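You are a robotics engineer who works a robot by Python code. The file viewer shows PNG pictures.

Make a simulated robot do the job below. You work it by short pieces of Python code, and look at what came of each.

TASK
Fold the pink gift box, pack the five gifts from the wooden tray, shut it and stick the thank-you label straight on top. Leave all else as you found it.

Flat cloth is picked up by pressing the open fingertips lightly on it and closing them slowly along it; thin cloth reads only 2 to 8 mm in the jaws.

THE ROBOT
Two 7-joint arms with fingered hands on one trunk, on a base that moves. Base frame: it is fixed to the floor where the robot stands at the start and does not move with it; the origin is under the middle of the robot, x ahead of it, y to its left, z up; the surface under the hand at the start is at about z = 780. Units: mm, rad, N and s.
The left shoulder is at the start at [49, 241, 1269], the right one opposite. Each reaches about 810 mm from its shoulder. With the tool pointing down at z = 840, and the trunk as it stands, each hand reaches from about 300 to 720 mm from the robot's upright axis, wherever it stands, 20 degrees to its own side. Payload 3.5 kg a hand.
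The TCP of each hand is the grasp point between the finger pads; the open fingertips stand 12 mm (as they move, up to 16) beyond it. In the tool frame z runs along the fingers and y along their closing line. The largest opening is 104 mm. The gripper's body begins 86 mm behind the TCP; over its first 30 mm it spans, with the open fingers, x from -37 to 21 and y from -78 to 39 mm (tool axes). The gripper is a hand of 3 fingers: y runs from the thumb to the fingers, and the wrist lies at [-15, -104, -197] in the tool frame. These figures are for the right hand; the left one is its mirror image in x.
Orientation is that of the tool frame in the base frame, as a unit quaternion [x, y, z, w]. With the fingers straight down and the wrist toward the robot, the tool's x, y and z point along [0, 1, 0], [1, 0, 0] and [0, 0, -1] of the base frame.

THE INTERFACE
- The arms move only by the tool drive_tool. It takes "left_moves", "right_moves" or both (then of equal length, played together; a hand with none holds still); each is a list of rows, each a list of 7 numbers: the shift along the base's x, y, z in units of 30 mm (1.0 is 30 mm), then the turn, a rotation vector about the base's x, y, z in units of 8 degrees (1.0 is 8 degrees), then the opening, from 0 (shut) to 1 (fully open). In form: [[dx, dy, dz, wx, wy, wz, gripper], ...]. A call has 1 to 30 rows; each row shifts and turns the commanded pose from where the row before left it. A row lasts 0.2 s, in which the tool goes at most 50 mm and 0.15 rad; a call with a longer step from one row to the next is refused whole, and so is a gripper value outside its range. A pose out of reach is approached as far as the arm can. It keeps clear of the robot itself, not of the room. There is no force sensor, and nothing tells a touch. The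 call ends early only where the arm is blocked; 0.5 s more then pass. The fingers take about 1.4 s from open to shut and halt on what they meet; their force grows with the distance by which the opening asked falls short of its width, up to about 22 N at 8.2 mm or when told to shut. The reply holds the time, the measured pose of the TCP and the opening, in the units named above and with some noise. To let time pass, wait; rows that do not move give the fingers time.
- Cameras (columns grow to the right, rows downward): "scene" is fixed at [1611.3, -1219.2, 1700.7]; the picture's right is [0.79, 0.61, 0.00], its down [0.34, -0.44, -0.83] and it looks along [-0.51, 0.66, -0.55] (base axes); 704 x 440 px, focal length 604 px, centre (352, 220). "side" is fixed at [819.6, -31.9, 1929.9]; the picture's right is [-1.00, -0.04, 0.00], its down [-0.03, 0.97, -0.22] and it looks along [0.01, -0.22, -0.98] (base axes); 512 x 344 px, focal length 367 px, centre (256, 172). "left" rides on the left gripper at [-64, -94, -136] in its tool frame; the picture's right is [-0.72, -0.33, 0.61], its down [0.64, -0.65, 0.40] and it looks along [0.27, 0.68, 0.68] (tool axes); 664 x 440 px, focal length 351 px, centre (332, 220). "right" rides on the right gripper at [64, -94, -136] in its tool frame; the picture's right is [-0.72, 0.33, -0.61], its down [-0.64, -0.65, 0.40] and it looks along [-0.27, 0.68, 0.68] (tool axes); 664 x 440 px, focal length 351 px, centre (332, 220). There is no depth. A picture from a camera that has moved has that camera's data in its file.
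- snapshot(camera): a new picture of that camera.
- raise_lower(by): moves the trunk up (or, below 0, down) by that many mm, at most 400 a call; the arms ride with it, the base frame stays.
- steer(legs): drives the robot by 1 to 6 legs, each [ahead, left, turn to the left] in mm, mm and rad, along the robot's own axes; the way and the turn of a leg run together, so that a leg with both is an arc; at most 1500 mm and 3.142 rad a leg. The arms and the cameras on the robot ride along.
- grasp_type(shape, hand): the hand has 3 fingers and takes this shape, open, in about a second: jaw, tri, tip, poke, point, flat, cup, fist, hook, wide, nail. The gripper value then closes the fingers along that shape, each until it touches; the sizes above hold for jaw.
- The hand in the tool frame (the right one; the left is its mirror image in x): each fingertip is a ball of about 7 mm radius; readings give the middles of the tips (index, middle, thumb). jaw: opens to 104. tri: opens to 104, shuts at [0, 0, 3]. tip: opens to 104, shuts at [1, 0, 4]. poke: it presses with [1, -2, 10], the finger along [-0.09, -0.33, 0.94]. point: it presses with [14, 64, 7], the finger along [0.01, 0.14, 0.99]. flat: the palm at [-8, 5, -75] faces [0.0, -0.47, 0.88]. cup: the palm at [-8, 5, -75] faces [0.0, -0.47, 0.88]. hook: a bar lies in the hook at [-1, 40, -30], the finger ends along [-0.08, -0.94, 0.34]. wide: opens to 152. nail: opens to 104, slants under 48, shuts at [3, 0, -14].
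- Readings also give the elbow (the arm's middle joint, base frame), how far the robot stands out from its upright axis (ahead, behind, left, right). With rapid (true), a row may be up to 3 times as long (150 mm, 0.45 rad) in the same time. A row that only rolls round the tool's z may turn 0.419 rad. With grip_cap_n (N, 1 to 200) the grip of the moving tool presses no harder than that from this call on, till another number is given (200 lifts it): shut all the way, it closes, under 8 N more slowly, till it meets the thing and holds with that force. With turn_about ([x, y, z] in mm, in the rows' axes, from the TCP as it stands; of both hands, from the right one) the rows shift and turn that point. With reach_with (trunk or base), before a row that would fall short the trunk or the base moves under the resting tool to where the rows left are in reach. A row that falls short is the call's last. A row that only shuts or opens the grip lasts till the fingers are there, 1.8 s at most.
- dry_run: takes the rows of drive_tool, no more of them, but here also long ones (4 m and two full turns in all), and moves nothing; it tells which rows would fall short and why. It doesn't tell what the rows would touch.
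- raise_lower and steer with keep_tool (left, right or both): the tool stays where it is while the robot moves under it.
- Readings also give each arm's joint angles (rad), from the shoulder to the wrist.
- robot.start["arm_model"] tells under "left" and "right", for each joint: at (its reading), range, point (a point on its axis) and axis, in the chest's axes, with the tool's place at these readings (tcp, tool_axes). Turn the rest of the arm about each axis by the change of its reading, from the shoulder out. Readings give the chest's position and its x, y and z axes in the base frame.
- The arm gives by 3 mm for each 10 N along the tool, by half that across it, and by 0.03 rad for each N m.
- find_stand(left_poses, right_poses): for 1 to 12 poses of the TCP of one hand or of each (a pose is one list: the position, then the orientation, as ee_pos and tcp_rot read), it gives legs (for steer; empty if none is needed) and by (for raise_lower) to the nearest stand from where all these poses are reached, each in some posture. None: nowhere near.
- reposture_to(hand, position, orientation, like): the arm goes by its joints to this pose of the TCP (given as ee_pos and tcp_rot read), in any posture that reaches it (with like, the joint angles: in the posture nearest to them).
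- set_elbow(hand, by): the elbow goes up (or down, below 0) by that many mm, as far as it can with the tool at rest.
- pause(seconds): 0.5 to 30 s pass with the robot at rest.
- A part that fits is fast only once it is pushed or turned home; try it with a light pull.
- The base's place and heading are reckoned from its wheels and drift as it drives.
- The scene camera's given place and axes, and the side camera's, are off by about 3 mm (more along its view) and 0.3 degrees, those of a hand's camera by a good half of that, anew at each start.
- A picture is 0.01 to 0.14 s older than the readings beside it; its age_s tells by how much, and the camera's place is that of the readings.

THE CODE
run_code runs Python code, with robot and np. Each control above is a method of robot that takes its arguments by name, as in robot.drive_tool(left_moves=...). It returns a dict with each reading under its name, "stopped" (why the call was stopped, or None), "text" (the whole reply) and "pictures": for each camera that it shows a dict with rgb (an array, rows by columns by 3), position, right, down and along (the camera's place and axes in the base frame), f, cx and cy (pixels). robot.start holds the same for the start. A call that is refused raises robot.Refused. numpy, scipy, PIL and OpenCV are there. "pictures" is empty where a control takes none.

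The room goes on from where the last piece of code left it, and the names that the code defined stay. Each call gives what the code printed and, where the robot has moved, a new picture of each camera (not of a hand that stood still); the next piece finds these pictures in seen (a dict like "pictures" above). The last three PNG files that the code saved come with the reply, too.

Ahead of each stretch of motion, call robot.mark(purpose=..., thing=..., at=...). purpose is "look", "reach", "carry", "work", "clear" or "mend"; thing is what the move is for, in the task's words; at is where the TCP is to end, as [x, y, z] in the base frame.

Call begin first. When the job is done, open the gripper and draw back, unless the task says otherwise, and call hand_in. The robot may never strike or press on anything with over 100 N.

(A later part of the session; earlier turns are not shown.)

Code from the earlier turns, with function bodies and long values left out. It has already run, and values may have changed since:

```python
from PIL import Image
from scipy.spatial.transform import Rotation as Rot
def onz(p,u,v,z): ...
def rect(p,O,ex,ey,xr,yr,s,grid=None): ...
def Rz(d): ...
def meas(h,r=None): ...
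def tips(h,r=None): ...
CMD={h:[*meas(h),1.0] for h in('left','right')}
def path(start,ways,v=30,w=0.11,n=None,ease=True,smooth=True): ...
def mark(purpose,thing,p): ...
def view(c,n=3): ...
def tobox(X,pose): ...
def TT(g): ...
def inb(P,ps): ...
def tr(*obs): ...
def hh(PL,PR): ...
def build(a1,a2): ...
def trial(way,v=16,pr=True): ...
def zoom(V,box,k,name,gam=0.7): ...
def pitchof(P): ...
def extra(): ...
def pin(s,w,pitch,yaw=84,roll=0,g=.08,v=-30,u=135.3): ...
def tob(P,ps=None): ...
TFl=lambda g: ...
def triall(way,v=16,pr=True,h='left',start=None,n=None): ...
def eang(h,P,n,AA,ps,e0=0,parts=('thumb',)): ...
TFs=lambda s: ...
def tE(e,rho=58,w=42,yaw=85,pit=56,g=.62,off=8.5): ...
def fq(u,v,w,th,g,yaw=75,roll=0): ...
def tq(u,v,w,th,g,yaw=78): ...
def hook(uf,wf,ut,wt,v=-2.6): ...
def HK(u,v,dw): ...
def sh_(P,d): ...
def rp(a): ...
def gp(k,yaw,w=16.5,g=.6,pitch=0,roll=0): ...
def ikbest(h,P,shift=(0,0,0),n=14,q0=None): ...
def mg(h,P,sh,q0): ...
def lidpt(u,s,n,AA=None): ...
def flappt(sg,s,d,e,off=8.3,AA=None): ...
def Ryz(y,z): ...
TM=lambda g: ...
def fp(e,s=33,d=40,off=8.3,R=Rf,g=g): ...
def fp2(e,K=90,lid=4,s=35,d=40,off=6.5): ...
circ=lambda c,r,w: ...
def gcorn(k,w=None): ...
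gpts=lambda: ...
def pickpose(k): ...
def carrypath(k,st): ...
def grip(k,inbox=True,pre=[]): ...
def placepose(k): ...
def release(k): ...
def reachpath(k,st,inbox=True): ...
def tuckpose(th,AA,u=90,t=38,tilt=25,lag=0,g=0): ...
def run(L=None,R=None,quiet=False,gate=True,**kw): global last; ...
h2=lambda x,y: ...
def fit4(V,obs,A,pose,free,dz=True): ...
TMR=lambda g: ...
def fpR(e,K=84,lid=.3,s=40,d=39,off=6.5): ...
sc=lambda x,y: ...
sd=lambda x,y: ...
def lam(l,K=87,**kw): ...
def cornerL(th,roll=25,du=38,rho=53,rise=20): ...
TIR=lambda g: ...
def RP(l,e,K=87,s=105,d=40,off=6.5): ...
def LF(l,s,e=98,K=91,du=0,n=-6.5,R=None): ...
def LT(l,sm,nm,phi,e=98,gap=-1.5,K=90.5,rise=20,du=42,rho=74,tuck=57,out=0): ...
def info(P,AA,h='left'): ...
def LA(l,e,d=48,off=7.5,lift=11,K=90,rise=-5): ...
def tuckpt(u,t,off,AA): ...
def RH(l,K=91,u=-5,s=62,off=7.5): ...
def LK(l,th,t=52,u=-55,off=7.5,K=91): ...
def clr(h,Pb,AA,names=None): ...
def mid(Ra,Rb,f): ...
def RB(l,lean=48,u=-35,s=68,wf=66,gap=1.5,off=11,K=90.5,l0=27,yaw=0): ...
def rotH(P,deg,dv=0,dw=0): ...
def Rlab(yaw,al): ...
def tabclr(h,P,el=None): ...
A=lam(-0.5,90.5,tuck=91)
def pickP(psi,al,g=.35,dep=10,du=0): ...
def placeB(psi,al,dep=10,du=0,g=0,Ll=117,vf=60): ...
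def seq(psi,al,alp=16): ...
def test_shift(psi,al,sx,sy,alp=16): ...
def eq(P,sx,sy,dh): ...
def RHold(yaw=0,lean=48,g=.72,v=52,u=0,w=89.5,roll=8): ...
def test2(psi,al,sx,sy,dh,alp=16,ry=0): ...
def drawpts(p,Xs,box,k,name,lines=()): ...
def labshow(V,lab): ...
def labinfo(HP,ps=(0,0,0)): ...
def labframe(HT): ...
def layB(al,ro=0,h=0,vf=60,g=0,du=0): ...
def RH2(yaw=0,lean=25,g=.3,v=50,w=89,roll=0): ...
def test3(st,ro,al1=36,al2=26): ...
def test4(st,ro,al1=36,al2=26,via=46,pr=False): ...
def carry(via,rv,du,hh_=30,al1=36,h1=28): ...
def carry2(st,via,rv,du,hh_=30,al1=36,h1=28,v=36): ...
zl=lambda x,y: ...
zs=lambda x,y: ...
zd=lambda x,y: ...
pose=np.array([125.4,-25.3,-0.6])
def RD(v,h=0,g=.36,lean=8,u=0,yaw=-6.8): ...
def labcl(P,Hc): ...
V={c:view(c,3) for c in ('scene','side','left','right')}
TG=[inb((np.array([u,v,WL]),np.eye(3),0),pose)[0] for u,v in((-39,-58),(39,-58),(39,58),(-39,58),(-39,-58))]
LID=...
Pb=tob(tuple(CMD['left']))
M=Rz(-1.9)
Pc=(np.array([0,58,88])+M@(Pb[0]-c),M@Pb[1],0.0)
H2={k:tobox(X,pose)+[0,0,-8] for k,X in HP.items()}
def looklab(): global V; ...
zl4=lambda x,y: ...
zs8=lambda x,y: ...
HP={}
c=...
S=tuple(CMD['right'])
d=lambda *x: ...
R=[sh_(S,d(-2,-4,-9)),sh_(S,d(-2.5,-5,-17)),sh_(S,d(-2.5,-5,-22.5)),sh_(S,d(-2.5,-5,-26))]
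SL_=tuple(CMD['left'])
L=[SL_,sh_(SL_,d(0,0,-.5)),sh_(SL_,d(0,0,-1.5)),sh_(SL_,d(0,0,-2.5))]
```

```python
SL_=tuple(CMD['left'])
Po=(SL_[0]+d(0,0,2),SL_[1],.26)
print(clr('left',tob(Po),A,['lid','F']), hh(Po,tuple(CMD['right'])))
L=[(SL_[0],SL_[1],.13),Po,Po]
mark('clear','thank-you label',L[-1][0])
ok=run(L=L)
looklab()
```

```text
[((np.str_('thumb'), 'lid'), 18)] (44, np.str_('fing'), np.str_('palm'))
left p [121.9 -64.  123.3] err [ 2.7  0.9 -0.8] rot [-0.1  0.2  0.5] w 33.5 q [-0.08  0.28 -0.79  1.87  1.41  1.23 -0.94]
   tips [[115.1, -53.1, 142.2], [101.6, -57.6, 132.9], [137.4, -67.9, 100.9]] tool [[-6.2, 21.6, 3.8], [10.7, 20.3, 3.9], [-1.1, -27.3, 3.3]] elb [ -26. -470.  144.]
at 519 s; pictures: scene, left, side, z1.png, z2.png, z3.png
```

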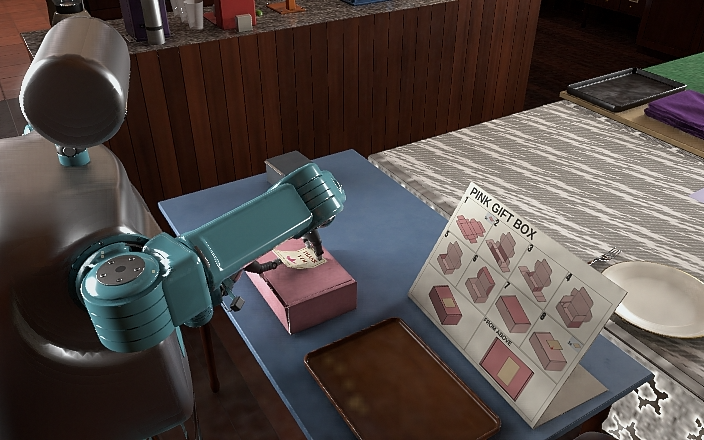

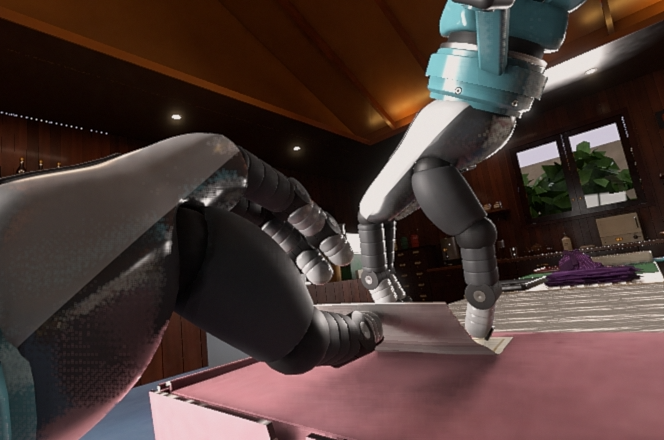

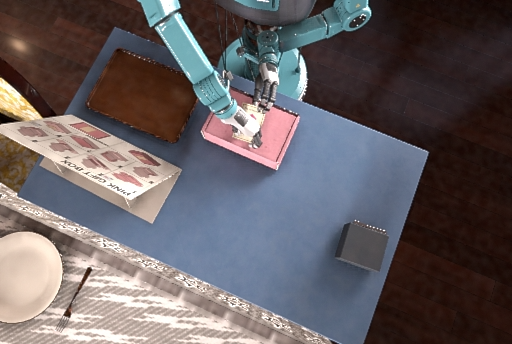

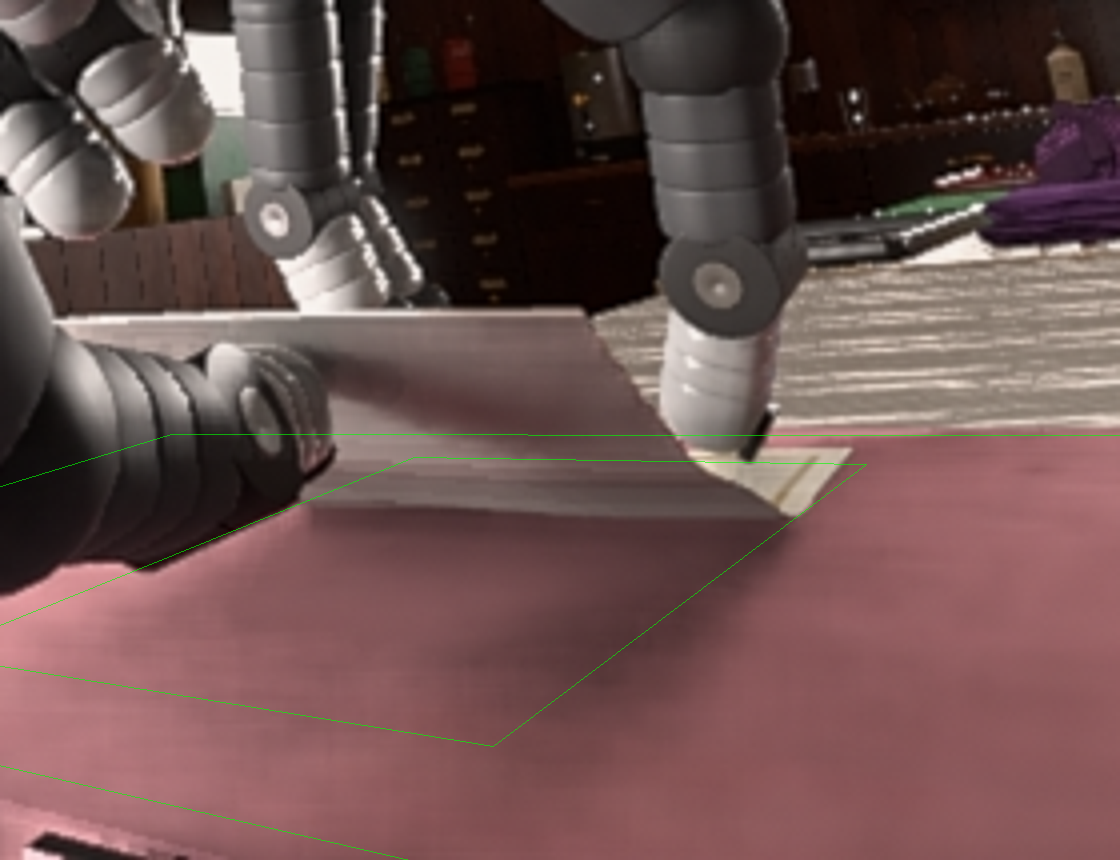

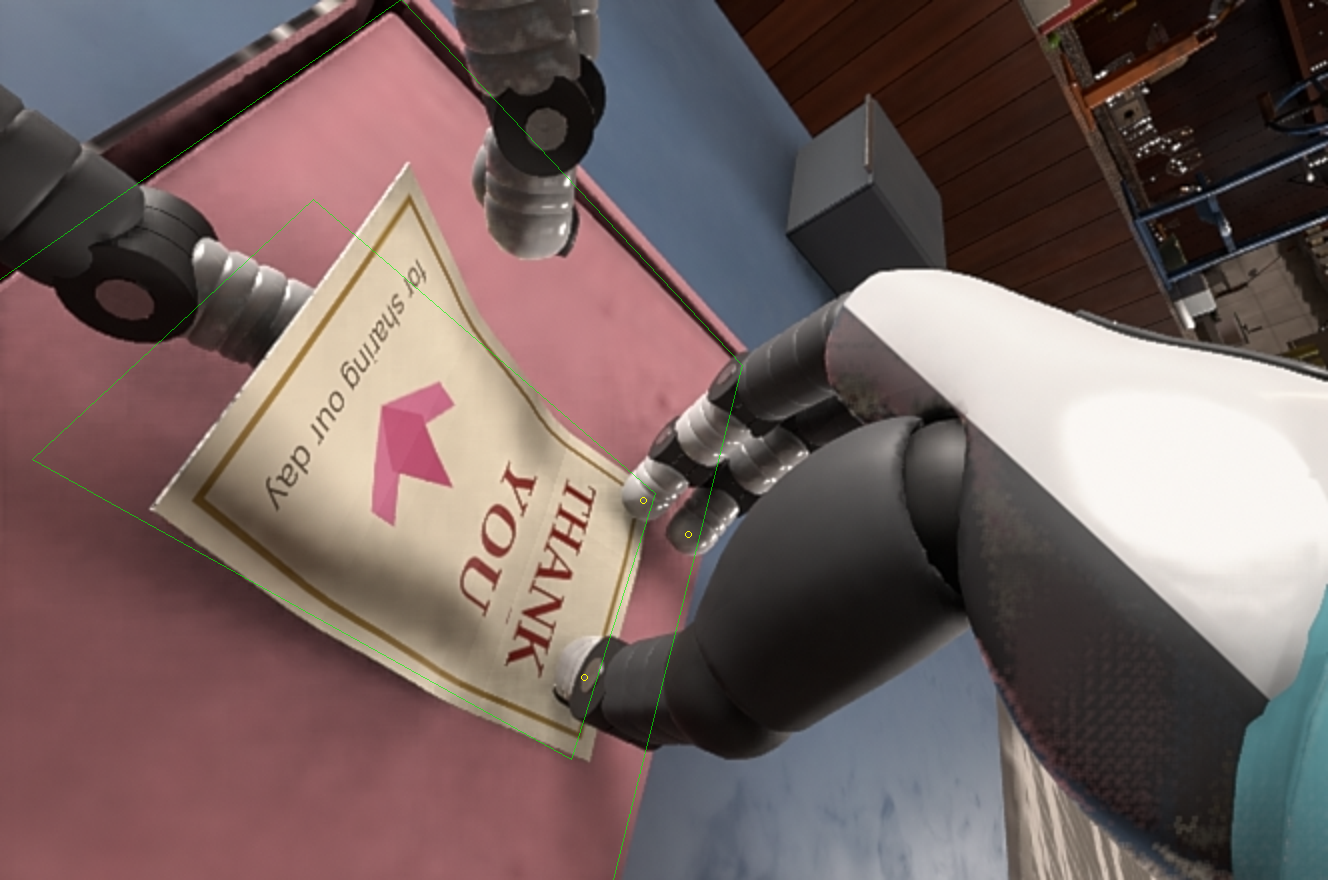

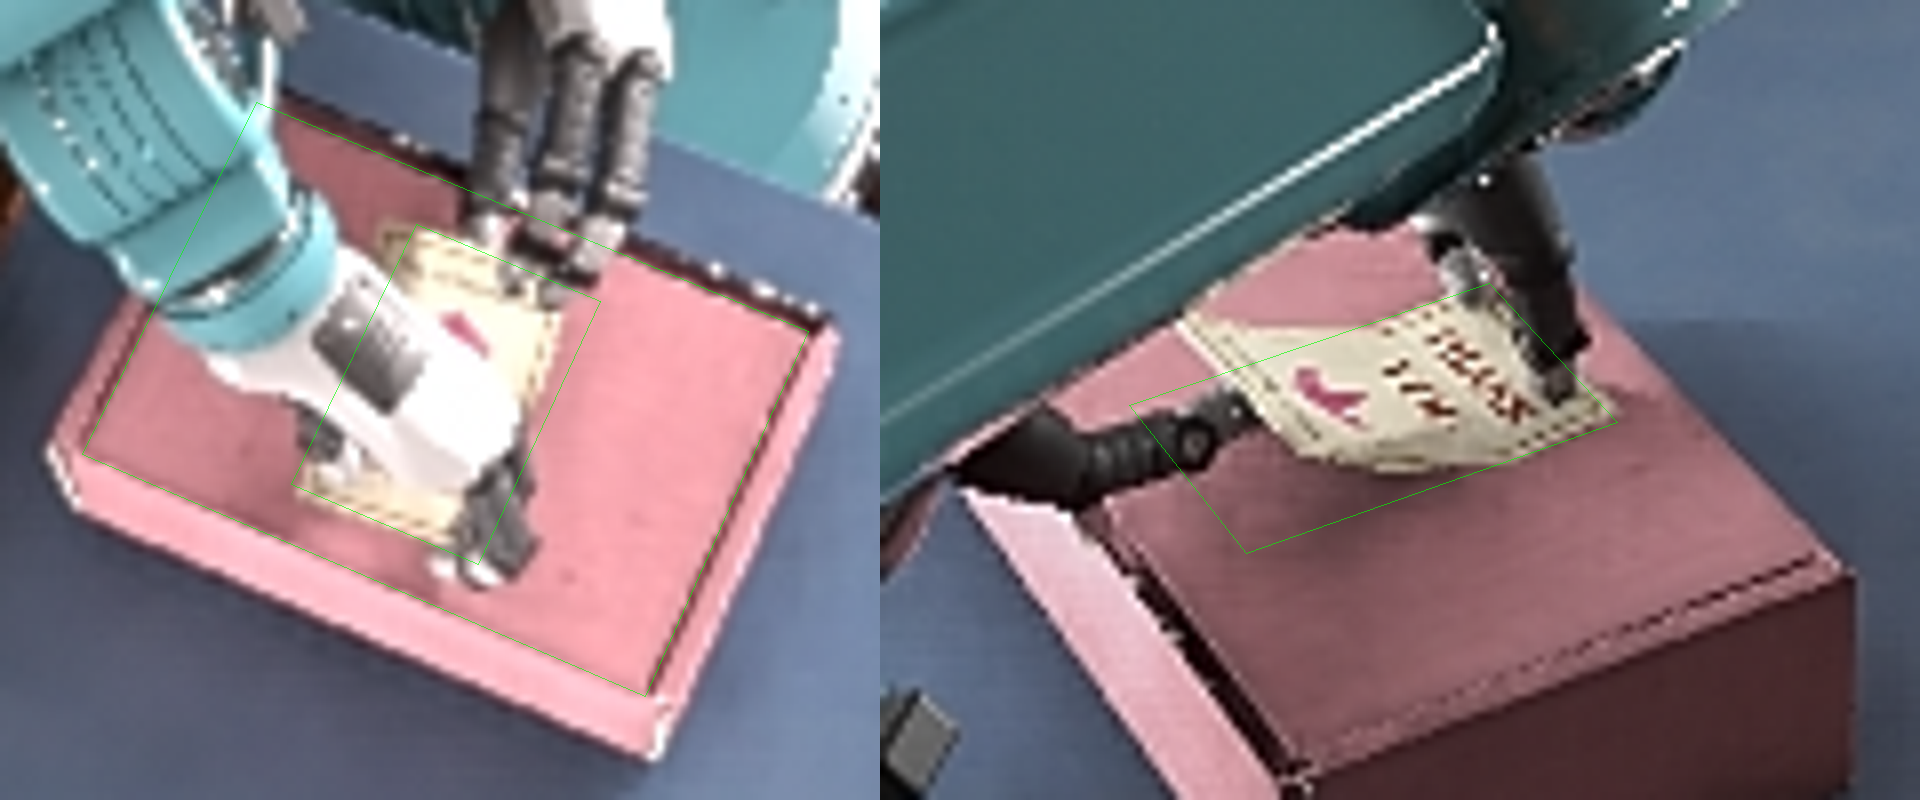

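```python
HP={}
for k,a,b,c in(('FR',(583,308),(151,510),(1283,447)),('BR',(852,448),(592,761),(1620,415)),('mid',(797,517),(470,712),(1500,462))):
    X,e=tr((V['left'],zl4(*a)),(V['right'],h2(*b))); X2,e2=tr((V['right'],h2(*b)),(V['scene'],zs8(*c))); HP[k]=X; print(k,tobox(X,pose).round(1),e,tobox(X2,pose).round(1),e2)
X,e=tr((V['right'],h2(408,162)),(V['side'],(195+566/8,75+308/8))); print('FL',tobox(X,pose).round(1),e)
X,e=tr((V['right'],h2(151,510)),(V['side'],(195+385/8,75+222/8))); print('FR',tobox(X,pose).round(1),e)
a=rect(V['right'],(pose[0],pose[1],81),Rz(pose[2])[:,0],Rz(pose[2])[:,1],(-70,70),(-80,90),6,grid=10); a.save('a.png')
zoom(V['right'],(220,190,360,400),6,'z1.png',gam=.9)
```

```text
FR [ 47.7 -42.1 115.2] [0.7, 0.8] [ 48.8 -42.1 116.4] [0.2, 6.5]
BR [36.7 62.7 81.4] [0.7, 0.8] [38.2 61.1 83.4] [0.1, 2.6]
mid [38.9 29.4 79. ] [1.2, 1.3] [42.7 25.3 86.9] [0.3, 7.3]
FL [-34.2 -48.1 112.1] [0.5, 9.4]
FR [ 46.1 -41.8 108.2] [0.1, 2.2]
at 519 s; pictures: a.png, z1.png
```

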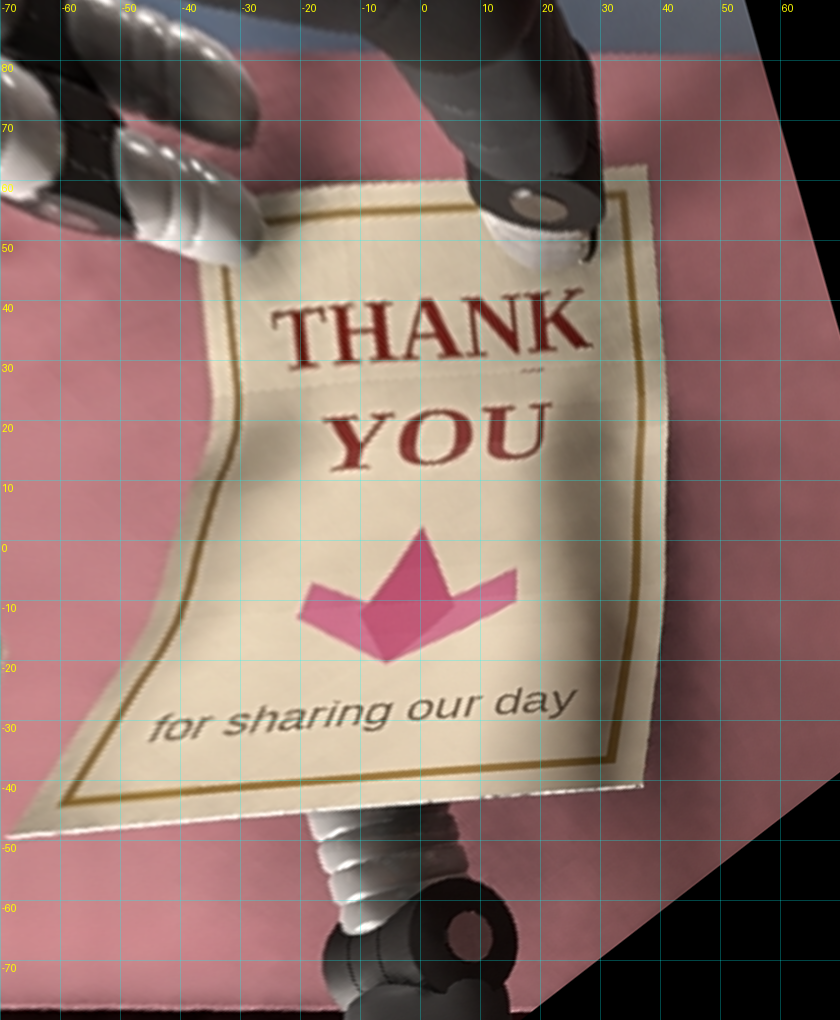

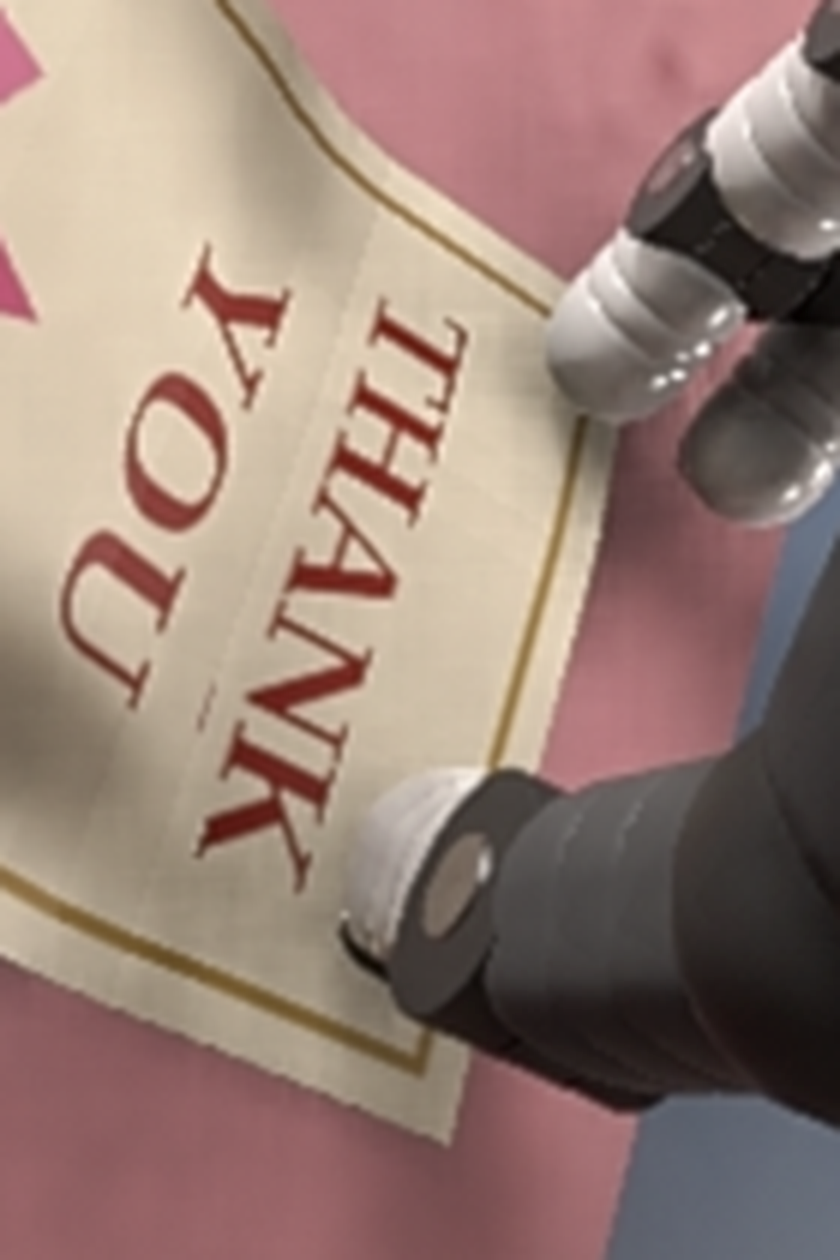

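```python
SL_=tuple(CMD['left'])
L=[sh_(SL_,d(-4,0,0)),sh_(SL_,d(-8.5,0,0))]
mark('mend','thank-you label',L[-1][0])
ok=run(L=L)
def topview(name='a.png'):
    global V
    V={c:view(c,3) for c in ('scene','side','left','right')}
    a=rect(V['right'],(pose[0],pose[1],81),Rz(pose[2])[:,0],Rz(pose[2])[:,1],(-70,70),(-80,90),6,grid=10); a.save(name)
topview()
drawpts(V['left'],[],(300,225,580,440),4,'z1.png',[TG,LID])
print([tobox(t,pose).round(1) for t in tips('right')])
```

```text
left p [113.7 -65.1 123.7] err [ 3.1 -0.3 -0.4] rot [-0.   0.2  0.5] w 29.0 q [-0.09  0.3  -0.78  1.88  1.41  1.23 -0.93]
   tips [[106.9, -54.3, 142.6], [93.4, -58.7, 133.2], [125.6, -67.7, 105.7]] tool [[-6.2, 21.6, 3.8], [10.7, 20.3, 3.9], [-0.5, -21.5, 3.2]] elb [ -31. -472.  148.]
[array([-28.3,  48.2,  88.5]), array([-25.3,  65.2,  90.9]), array([25.4, 47.4, 89.3])]
at 520 s; pictures: scene, left, side, a.png, z1.png
```

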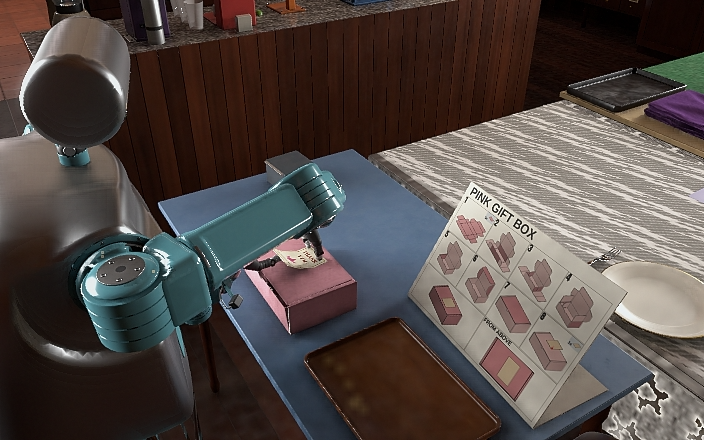

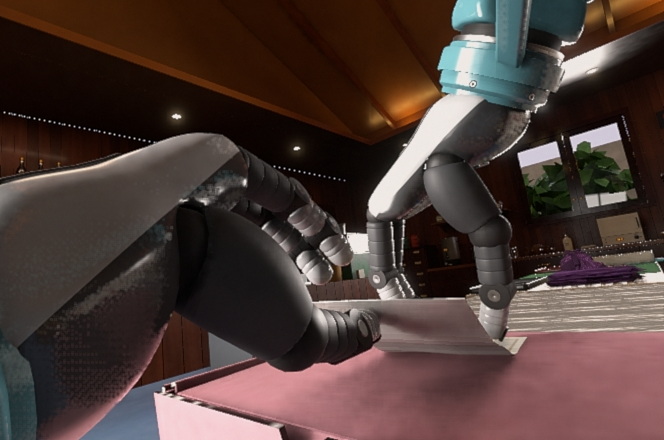

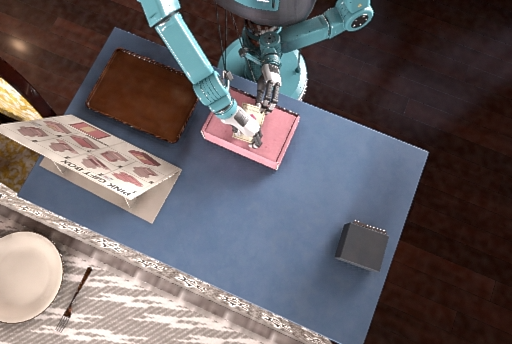

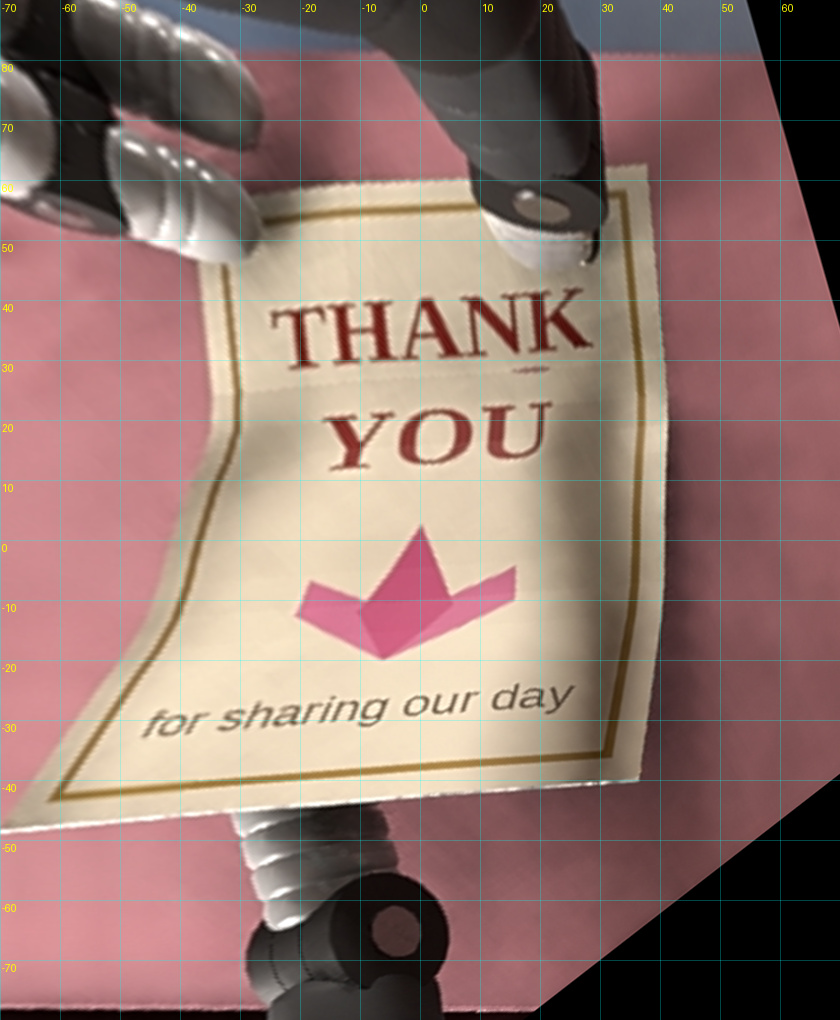

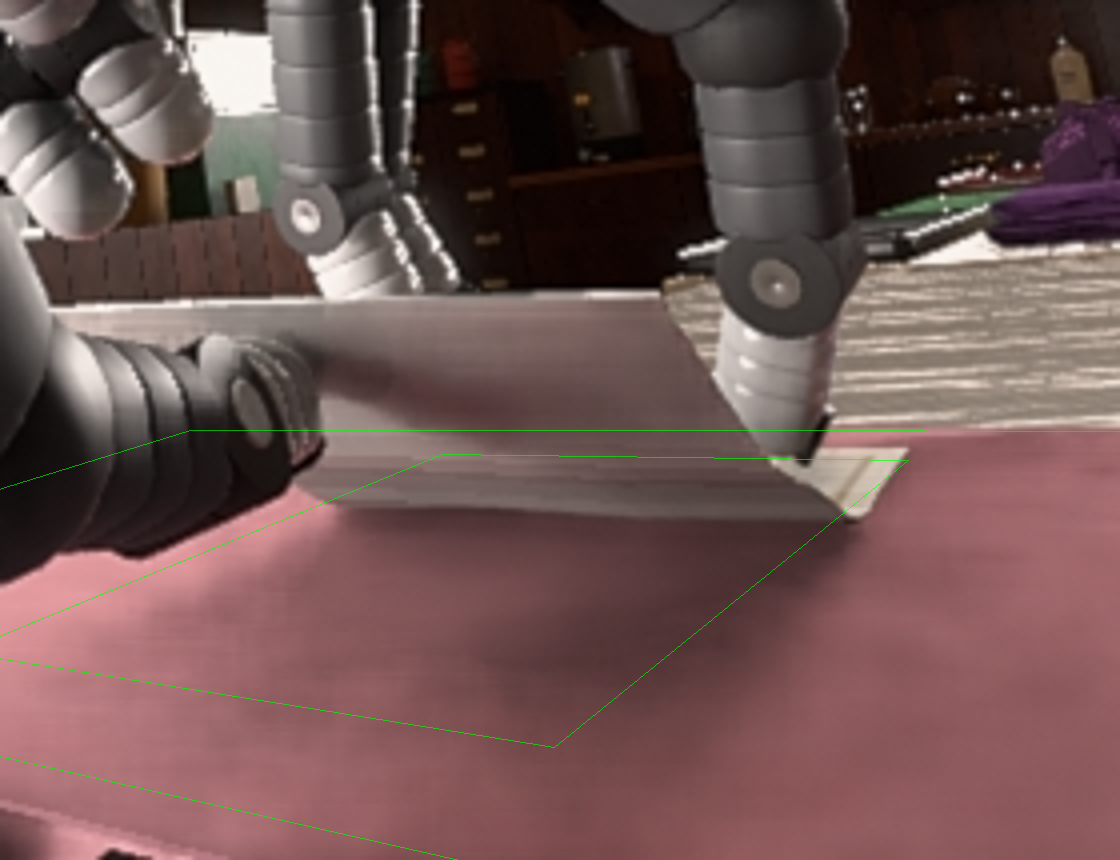

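```python
S=tuple(CMD['right']); piv=tips('right')[0]-(meas('right')[0]-S[0])
def turnR(S,piv,roll,yaw,dw=0):
    M=Rz(yaw)@Rot.from_euler('y',roll,degrees=True).as_matrix(); return (piv+M@(S[0]-piv)+[0,0,dw],M@S[1],S[2])
R=[turnR(S,piv,1.8,0,.4),turnR(S,piv,1.8,-2.4,.4),turnR(S,piv,1.8,-4.8,.4)]
print([(P[0]+P[1]@TT(P[2])-(S[0]+S[1]@TT(S[2]))).round(1) for P in R])
SL_=tuple(CMD['left']); L=[SL_,sh_(SL_,d(-3.5,0,0)),sh_(SL_,d(-7,0,0))]
mark('mend','thank-you label',R[-1][0])
ok=run(L=L,R=R)
topview()
drawpts(V['left'],[],(300,225,580,440),4,'z1.png',[TG,LID])
print([tobox(t,pose).round(1) for t in tips('right')])
```

```text
[array([ 0. ,  0. , -1.3]), array([-0.1, -2.2, -1.3]), array([-0.2, -4.5, -1.3])]
left p [106.8 -64.5 123.7] err [ 3.2  0.2 -0.4] rot [-0.1  0.1  0.3] w 29.0 q [-0.09  0.32 -0.77  1.89  1.42  1.22 -0.93]
   tips [[100.0, -53.6, 142.5], [86.5, -58.1, 133.2], [118.7, -67.2, 105.7]] tool [[-6.2, 21.6, 3.8], [10.7, 20.3, 3.9], [-0.5, -21.5, 3.2]] elb [ -35. -477.  148.]
right p [124.9  24.1  92.6] err [1.  0.2 3.4] rot [ 0.7  0.  -0.4] w 36.4 q [ 1.78 -0.26 -2.39  1.07 -0.77  0.23  2.64]
   tips [[97.8, 24.3, 88.8], [102.4, 40.9, 91.2], [150.4, 21.1, 89.1]] tool [[6.4, 26.4, 3.8], [-11.0, 25.6, 3.9], [-2.2, -25.6, 3.0]] elb [ 426. -141.  445.]
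[array([-28.2,  49.3,  88.8]), array([-23.7,  66. ,  91.2]), array([24.5, 46.7, 89.1])]
at 521 s; pictures: scene, right, left, side, a.png, z1.png
```

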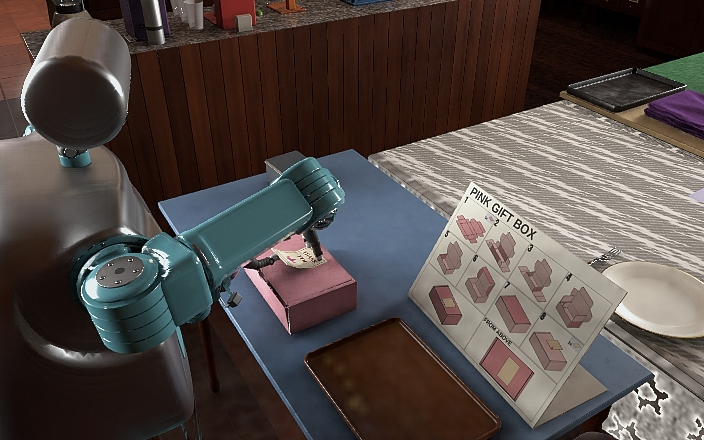

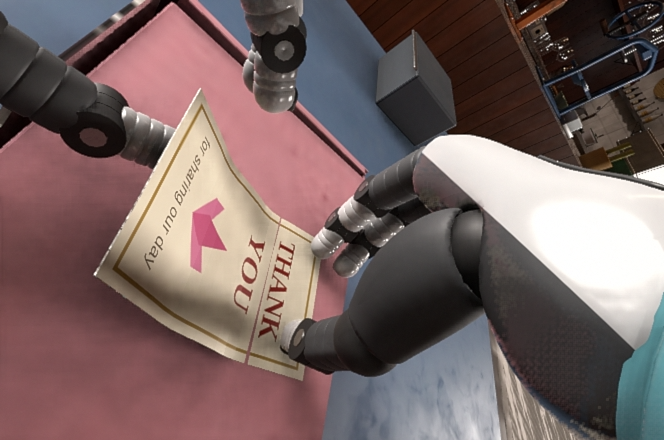

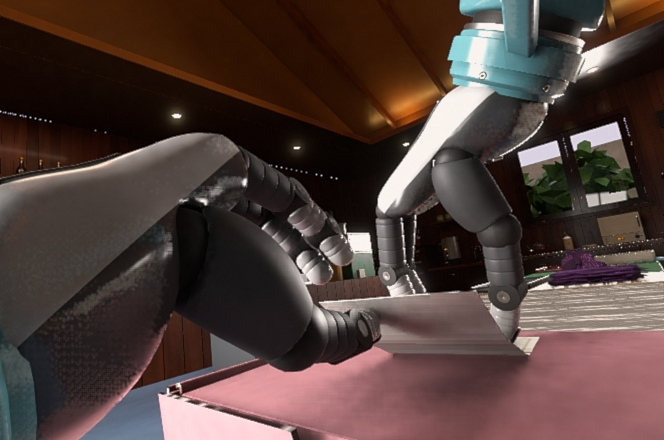

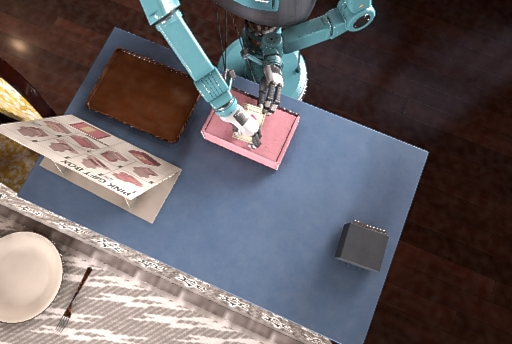

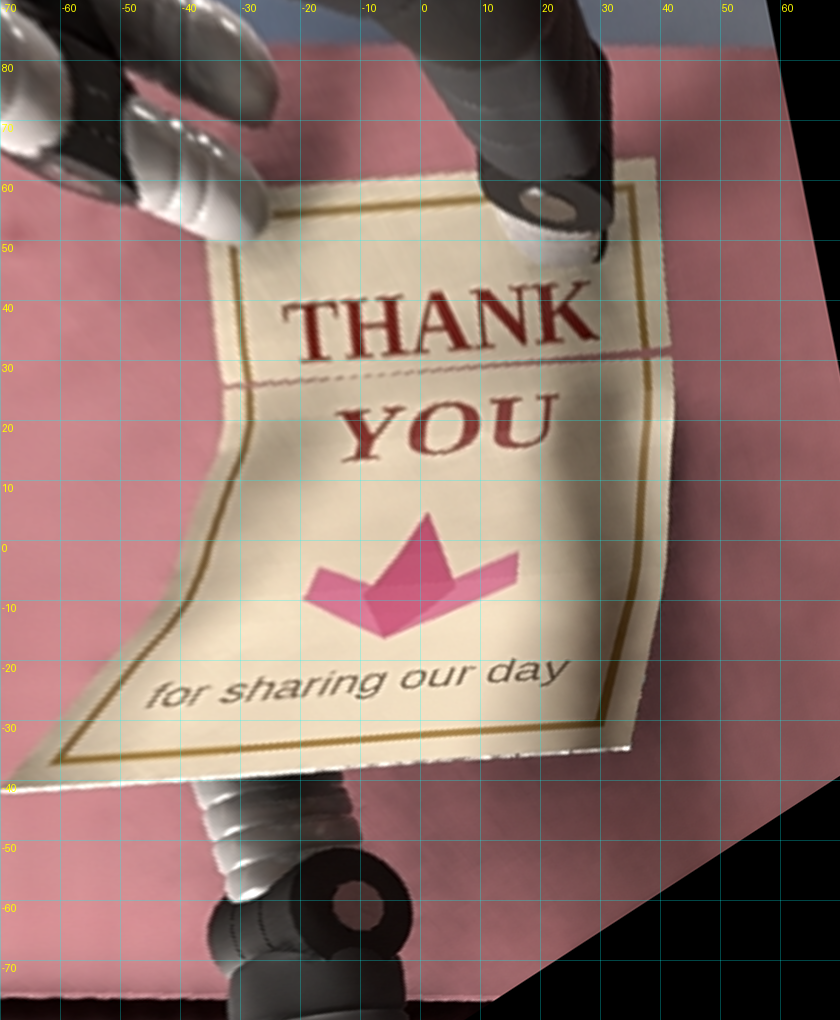

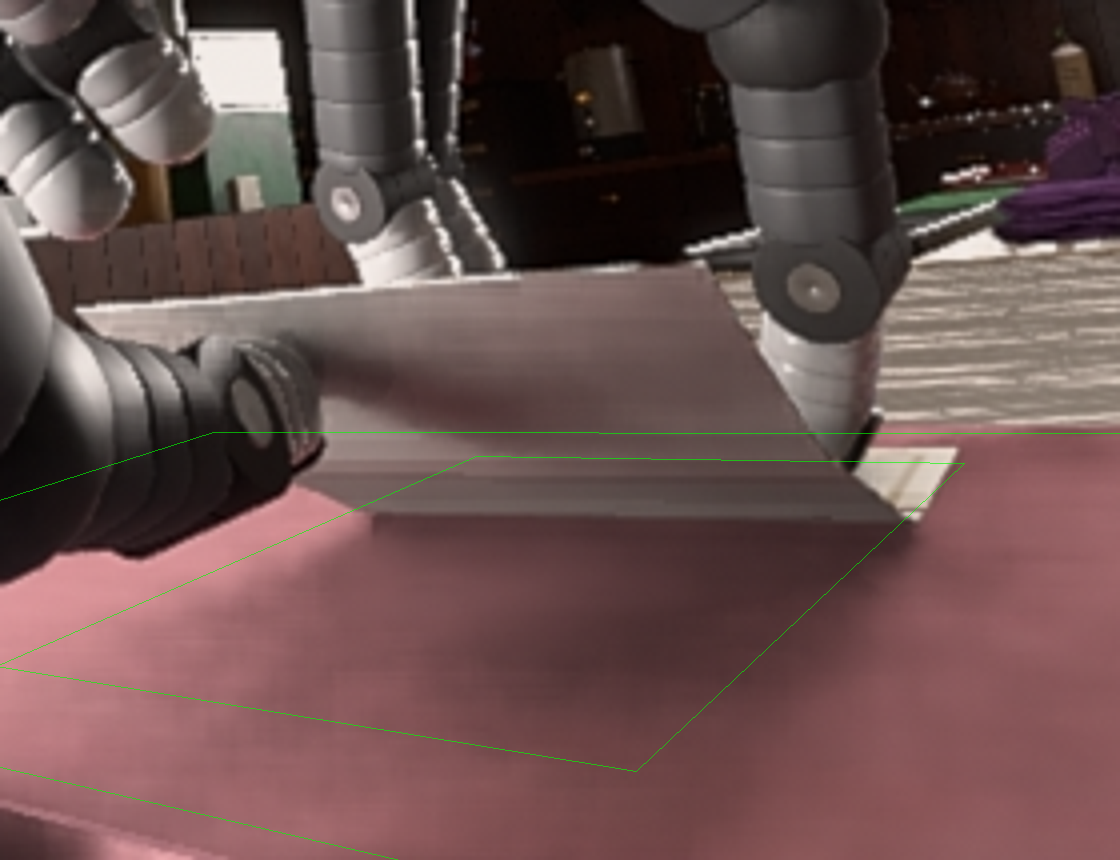

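```python
S=tuple(CMD['right'])
R=[turnR(S,piv+[0,0,.4],0,-2.2,-.2),turnR(S,piv+[0,0,.4],0,-4.4,-.2)]
mark('mend','thank-you label',R[-1][0])
ok=run(R=R)
topview()
drawpts(V['left'],[],(300,225,580,440),4,'z1.png',[TG,LID])
print([tobox(t,pose).round(1) for t in tips('right')])
```

```text
right p [123.9  23.6  93. ] err [0.1 1.8 4. ] rot [ 0.4  0.  -0.6] w 38.0 q [ 1.85 -0.31 -2.5   1.11 -0.72  0.14  2.78]
   tips [[97.8, 26.4, 88.5], [102.8, 42.1, 91.6], [149.0, 16.8, 89.2]] tool [[5.8, 25.6, 4.6], [-11.0, 25.6, 3.9], [-0.5, -26.1, 3.0]] elb [ 411. -147.  460.]
[array([-28.1,  51.4,  88.5]), array([-23.3,  67.2,  91.6]), array([23.2, 42.4, 89.2])]
at 522 s; pictures: scene, right, side, a.png, z1.png
```

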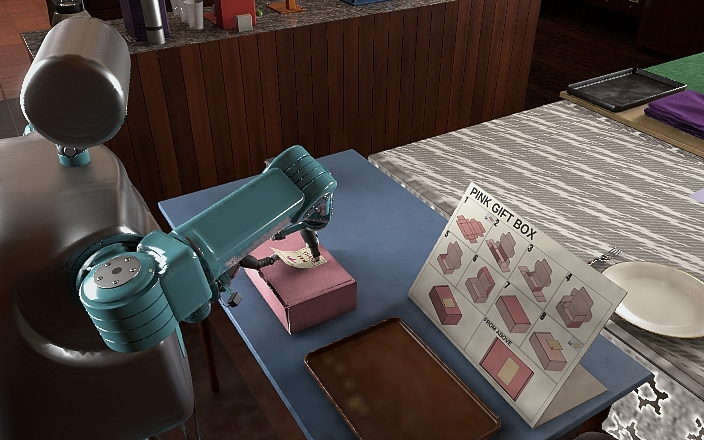

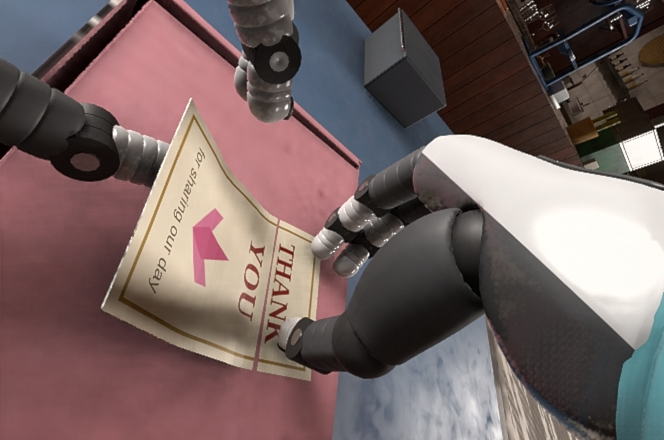

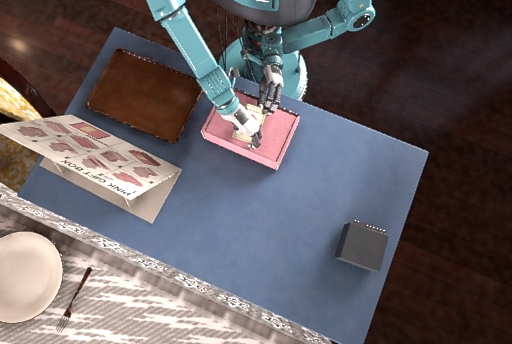

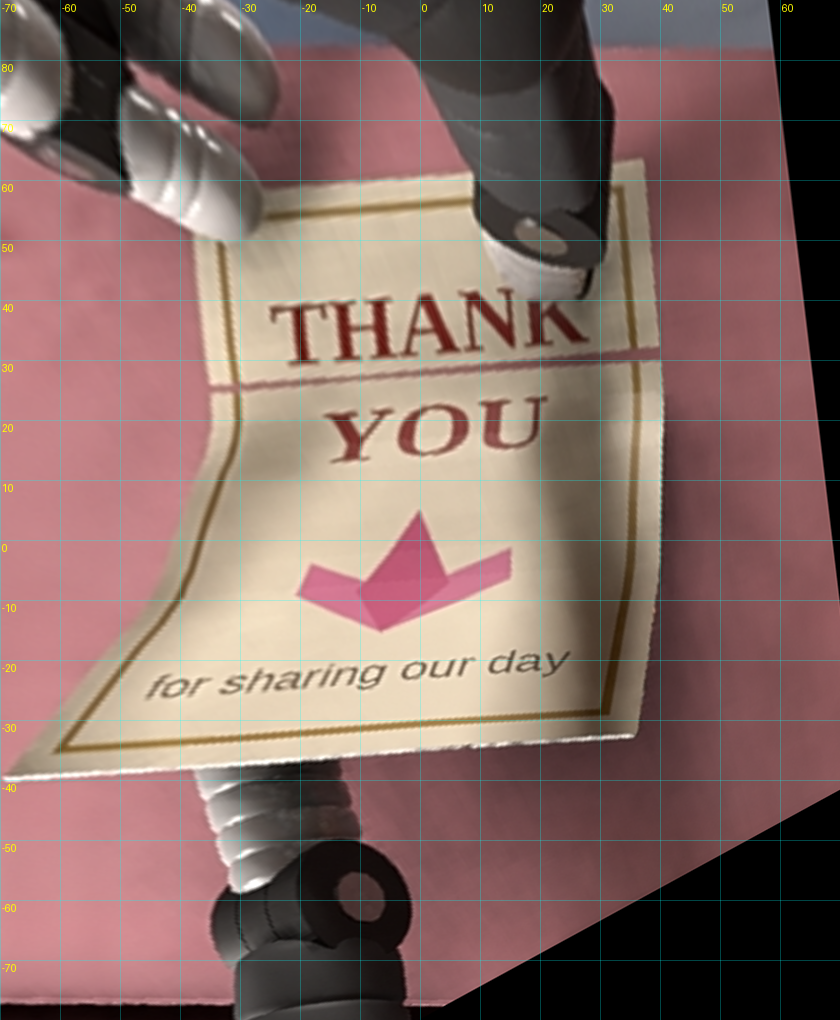

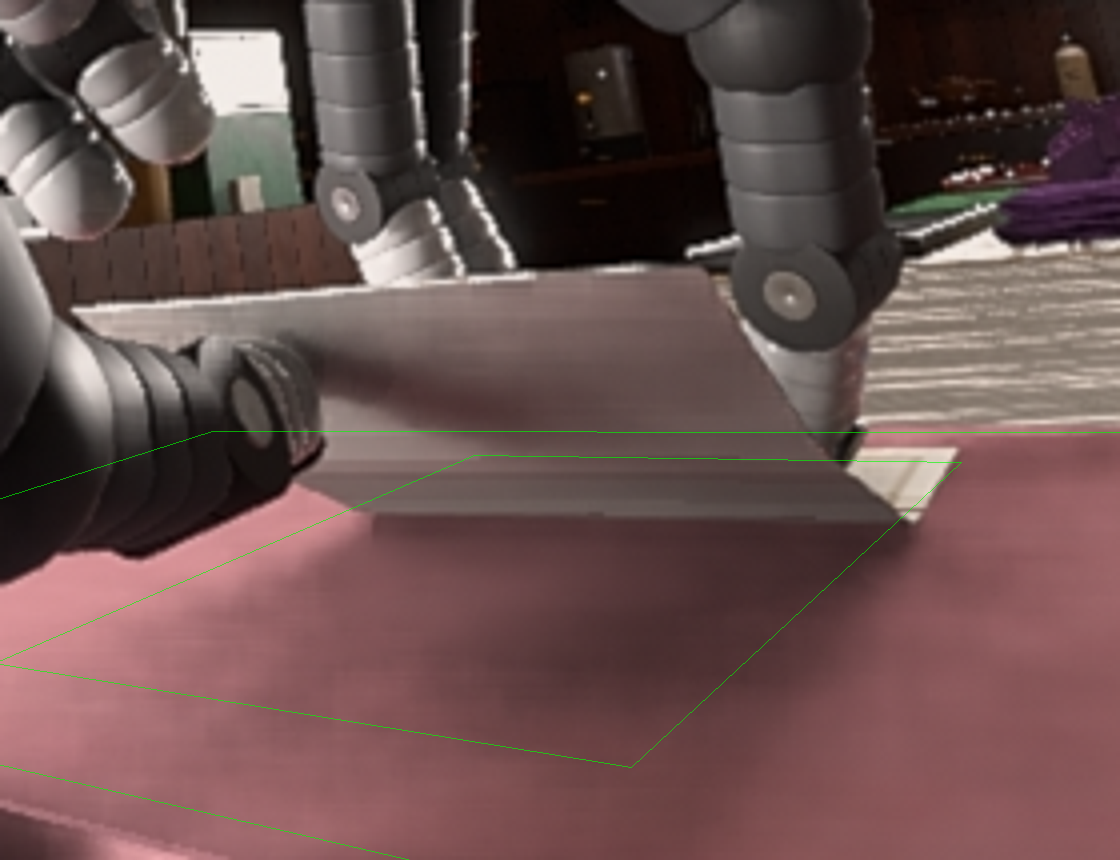

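```python
S=tuple(CMD['right'])
R=[sh_(S,(0,0,6)),turnR(sh_(S,(0,0,16)),piv+[0,0,16],-1.8,9.2)]
R=[R[0],(0.5*(R[0][0]+R[1][0]),mid(R[0][1],R[1][1],.5),S[2]),R[1]]
mark('clear','thank-you label',R[-1][0])
ok=run(R=R)
topview()
drawpts(V['left'],[],(300,225,580,440),4,'z1.png',[TG,LID])
print([tobox(t,pose).round(1) for t in tips('right')])
```

```text
right p [126.7  24.2 107.1] err [ 3.  -2.   1.2] rot [ 0.4  0.2 -0.4] w 39.3 q [ 1.71 -0.18 -2.18  1.04 -1.03  0.41  2.64]
   tips [[100.6, 22.7, 101.8], [102.9, 39.0, 105.0], [153.5, 21.6, 103.8]] tool [[5.8, 25.6, 4.6], [-11.0, 25.6, 3.9], [-0.5, -26.9, 3.3]] elb [ 441. -136.  428.]
[array([-25.3,  47.7, 101.8]), array([-23.2,  64.1, 105. ]), array([ 27.6,  47.2, 103.8])]
at 523 s; pictures: scene, right, side, a.png, z1.png
```

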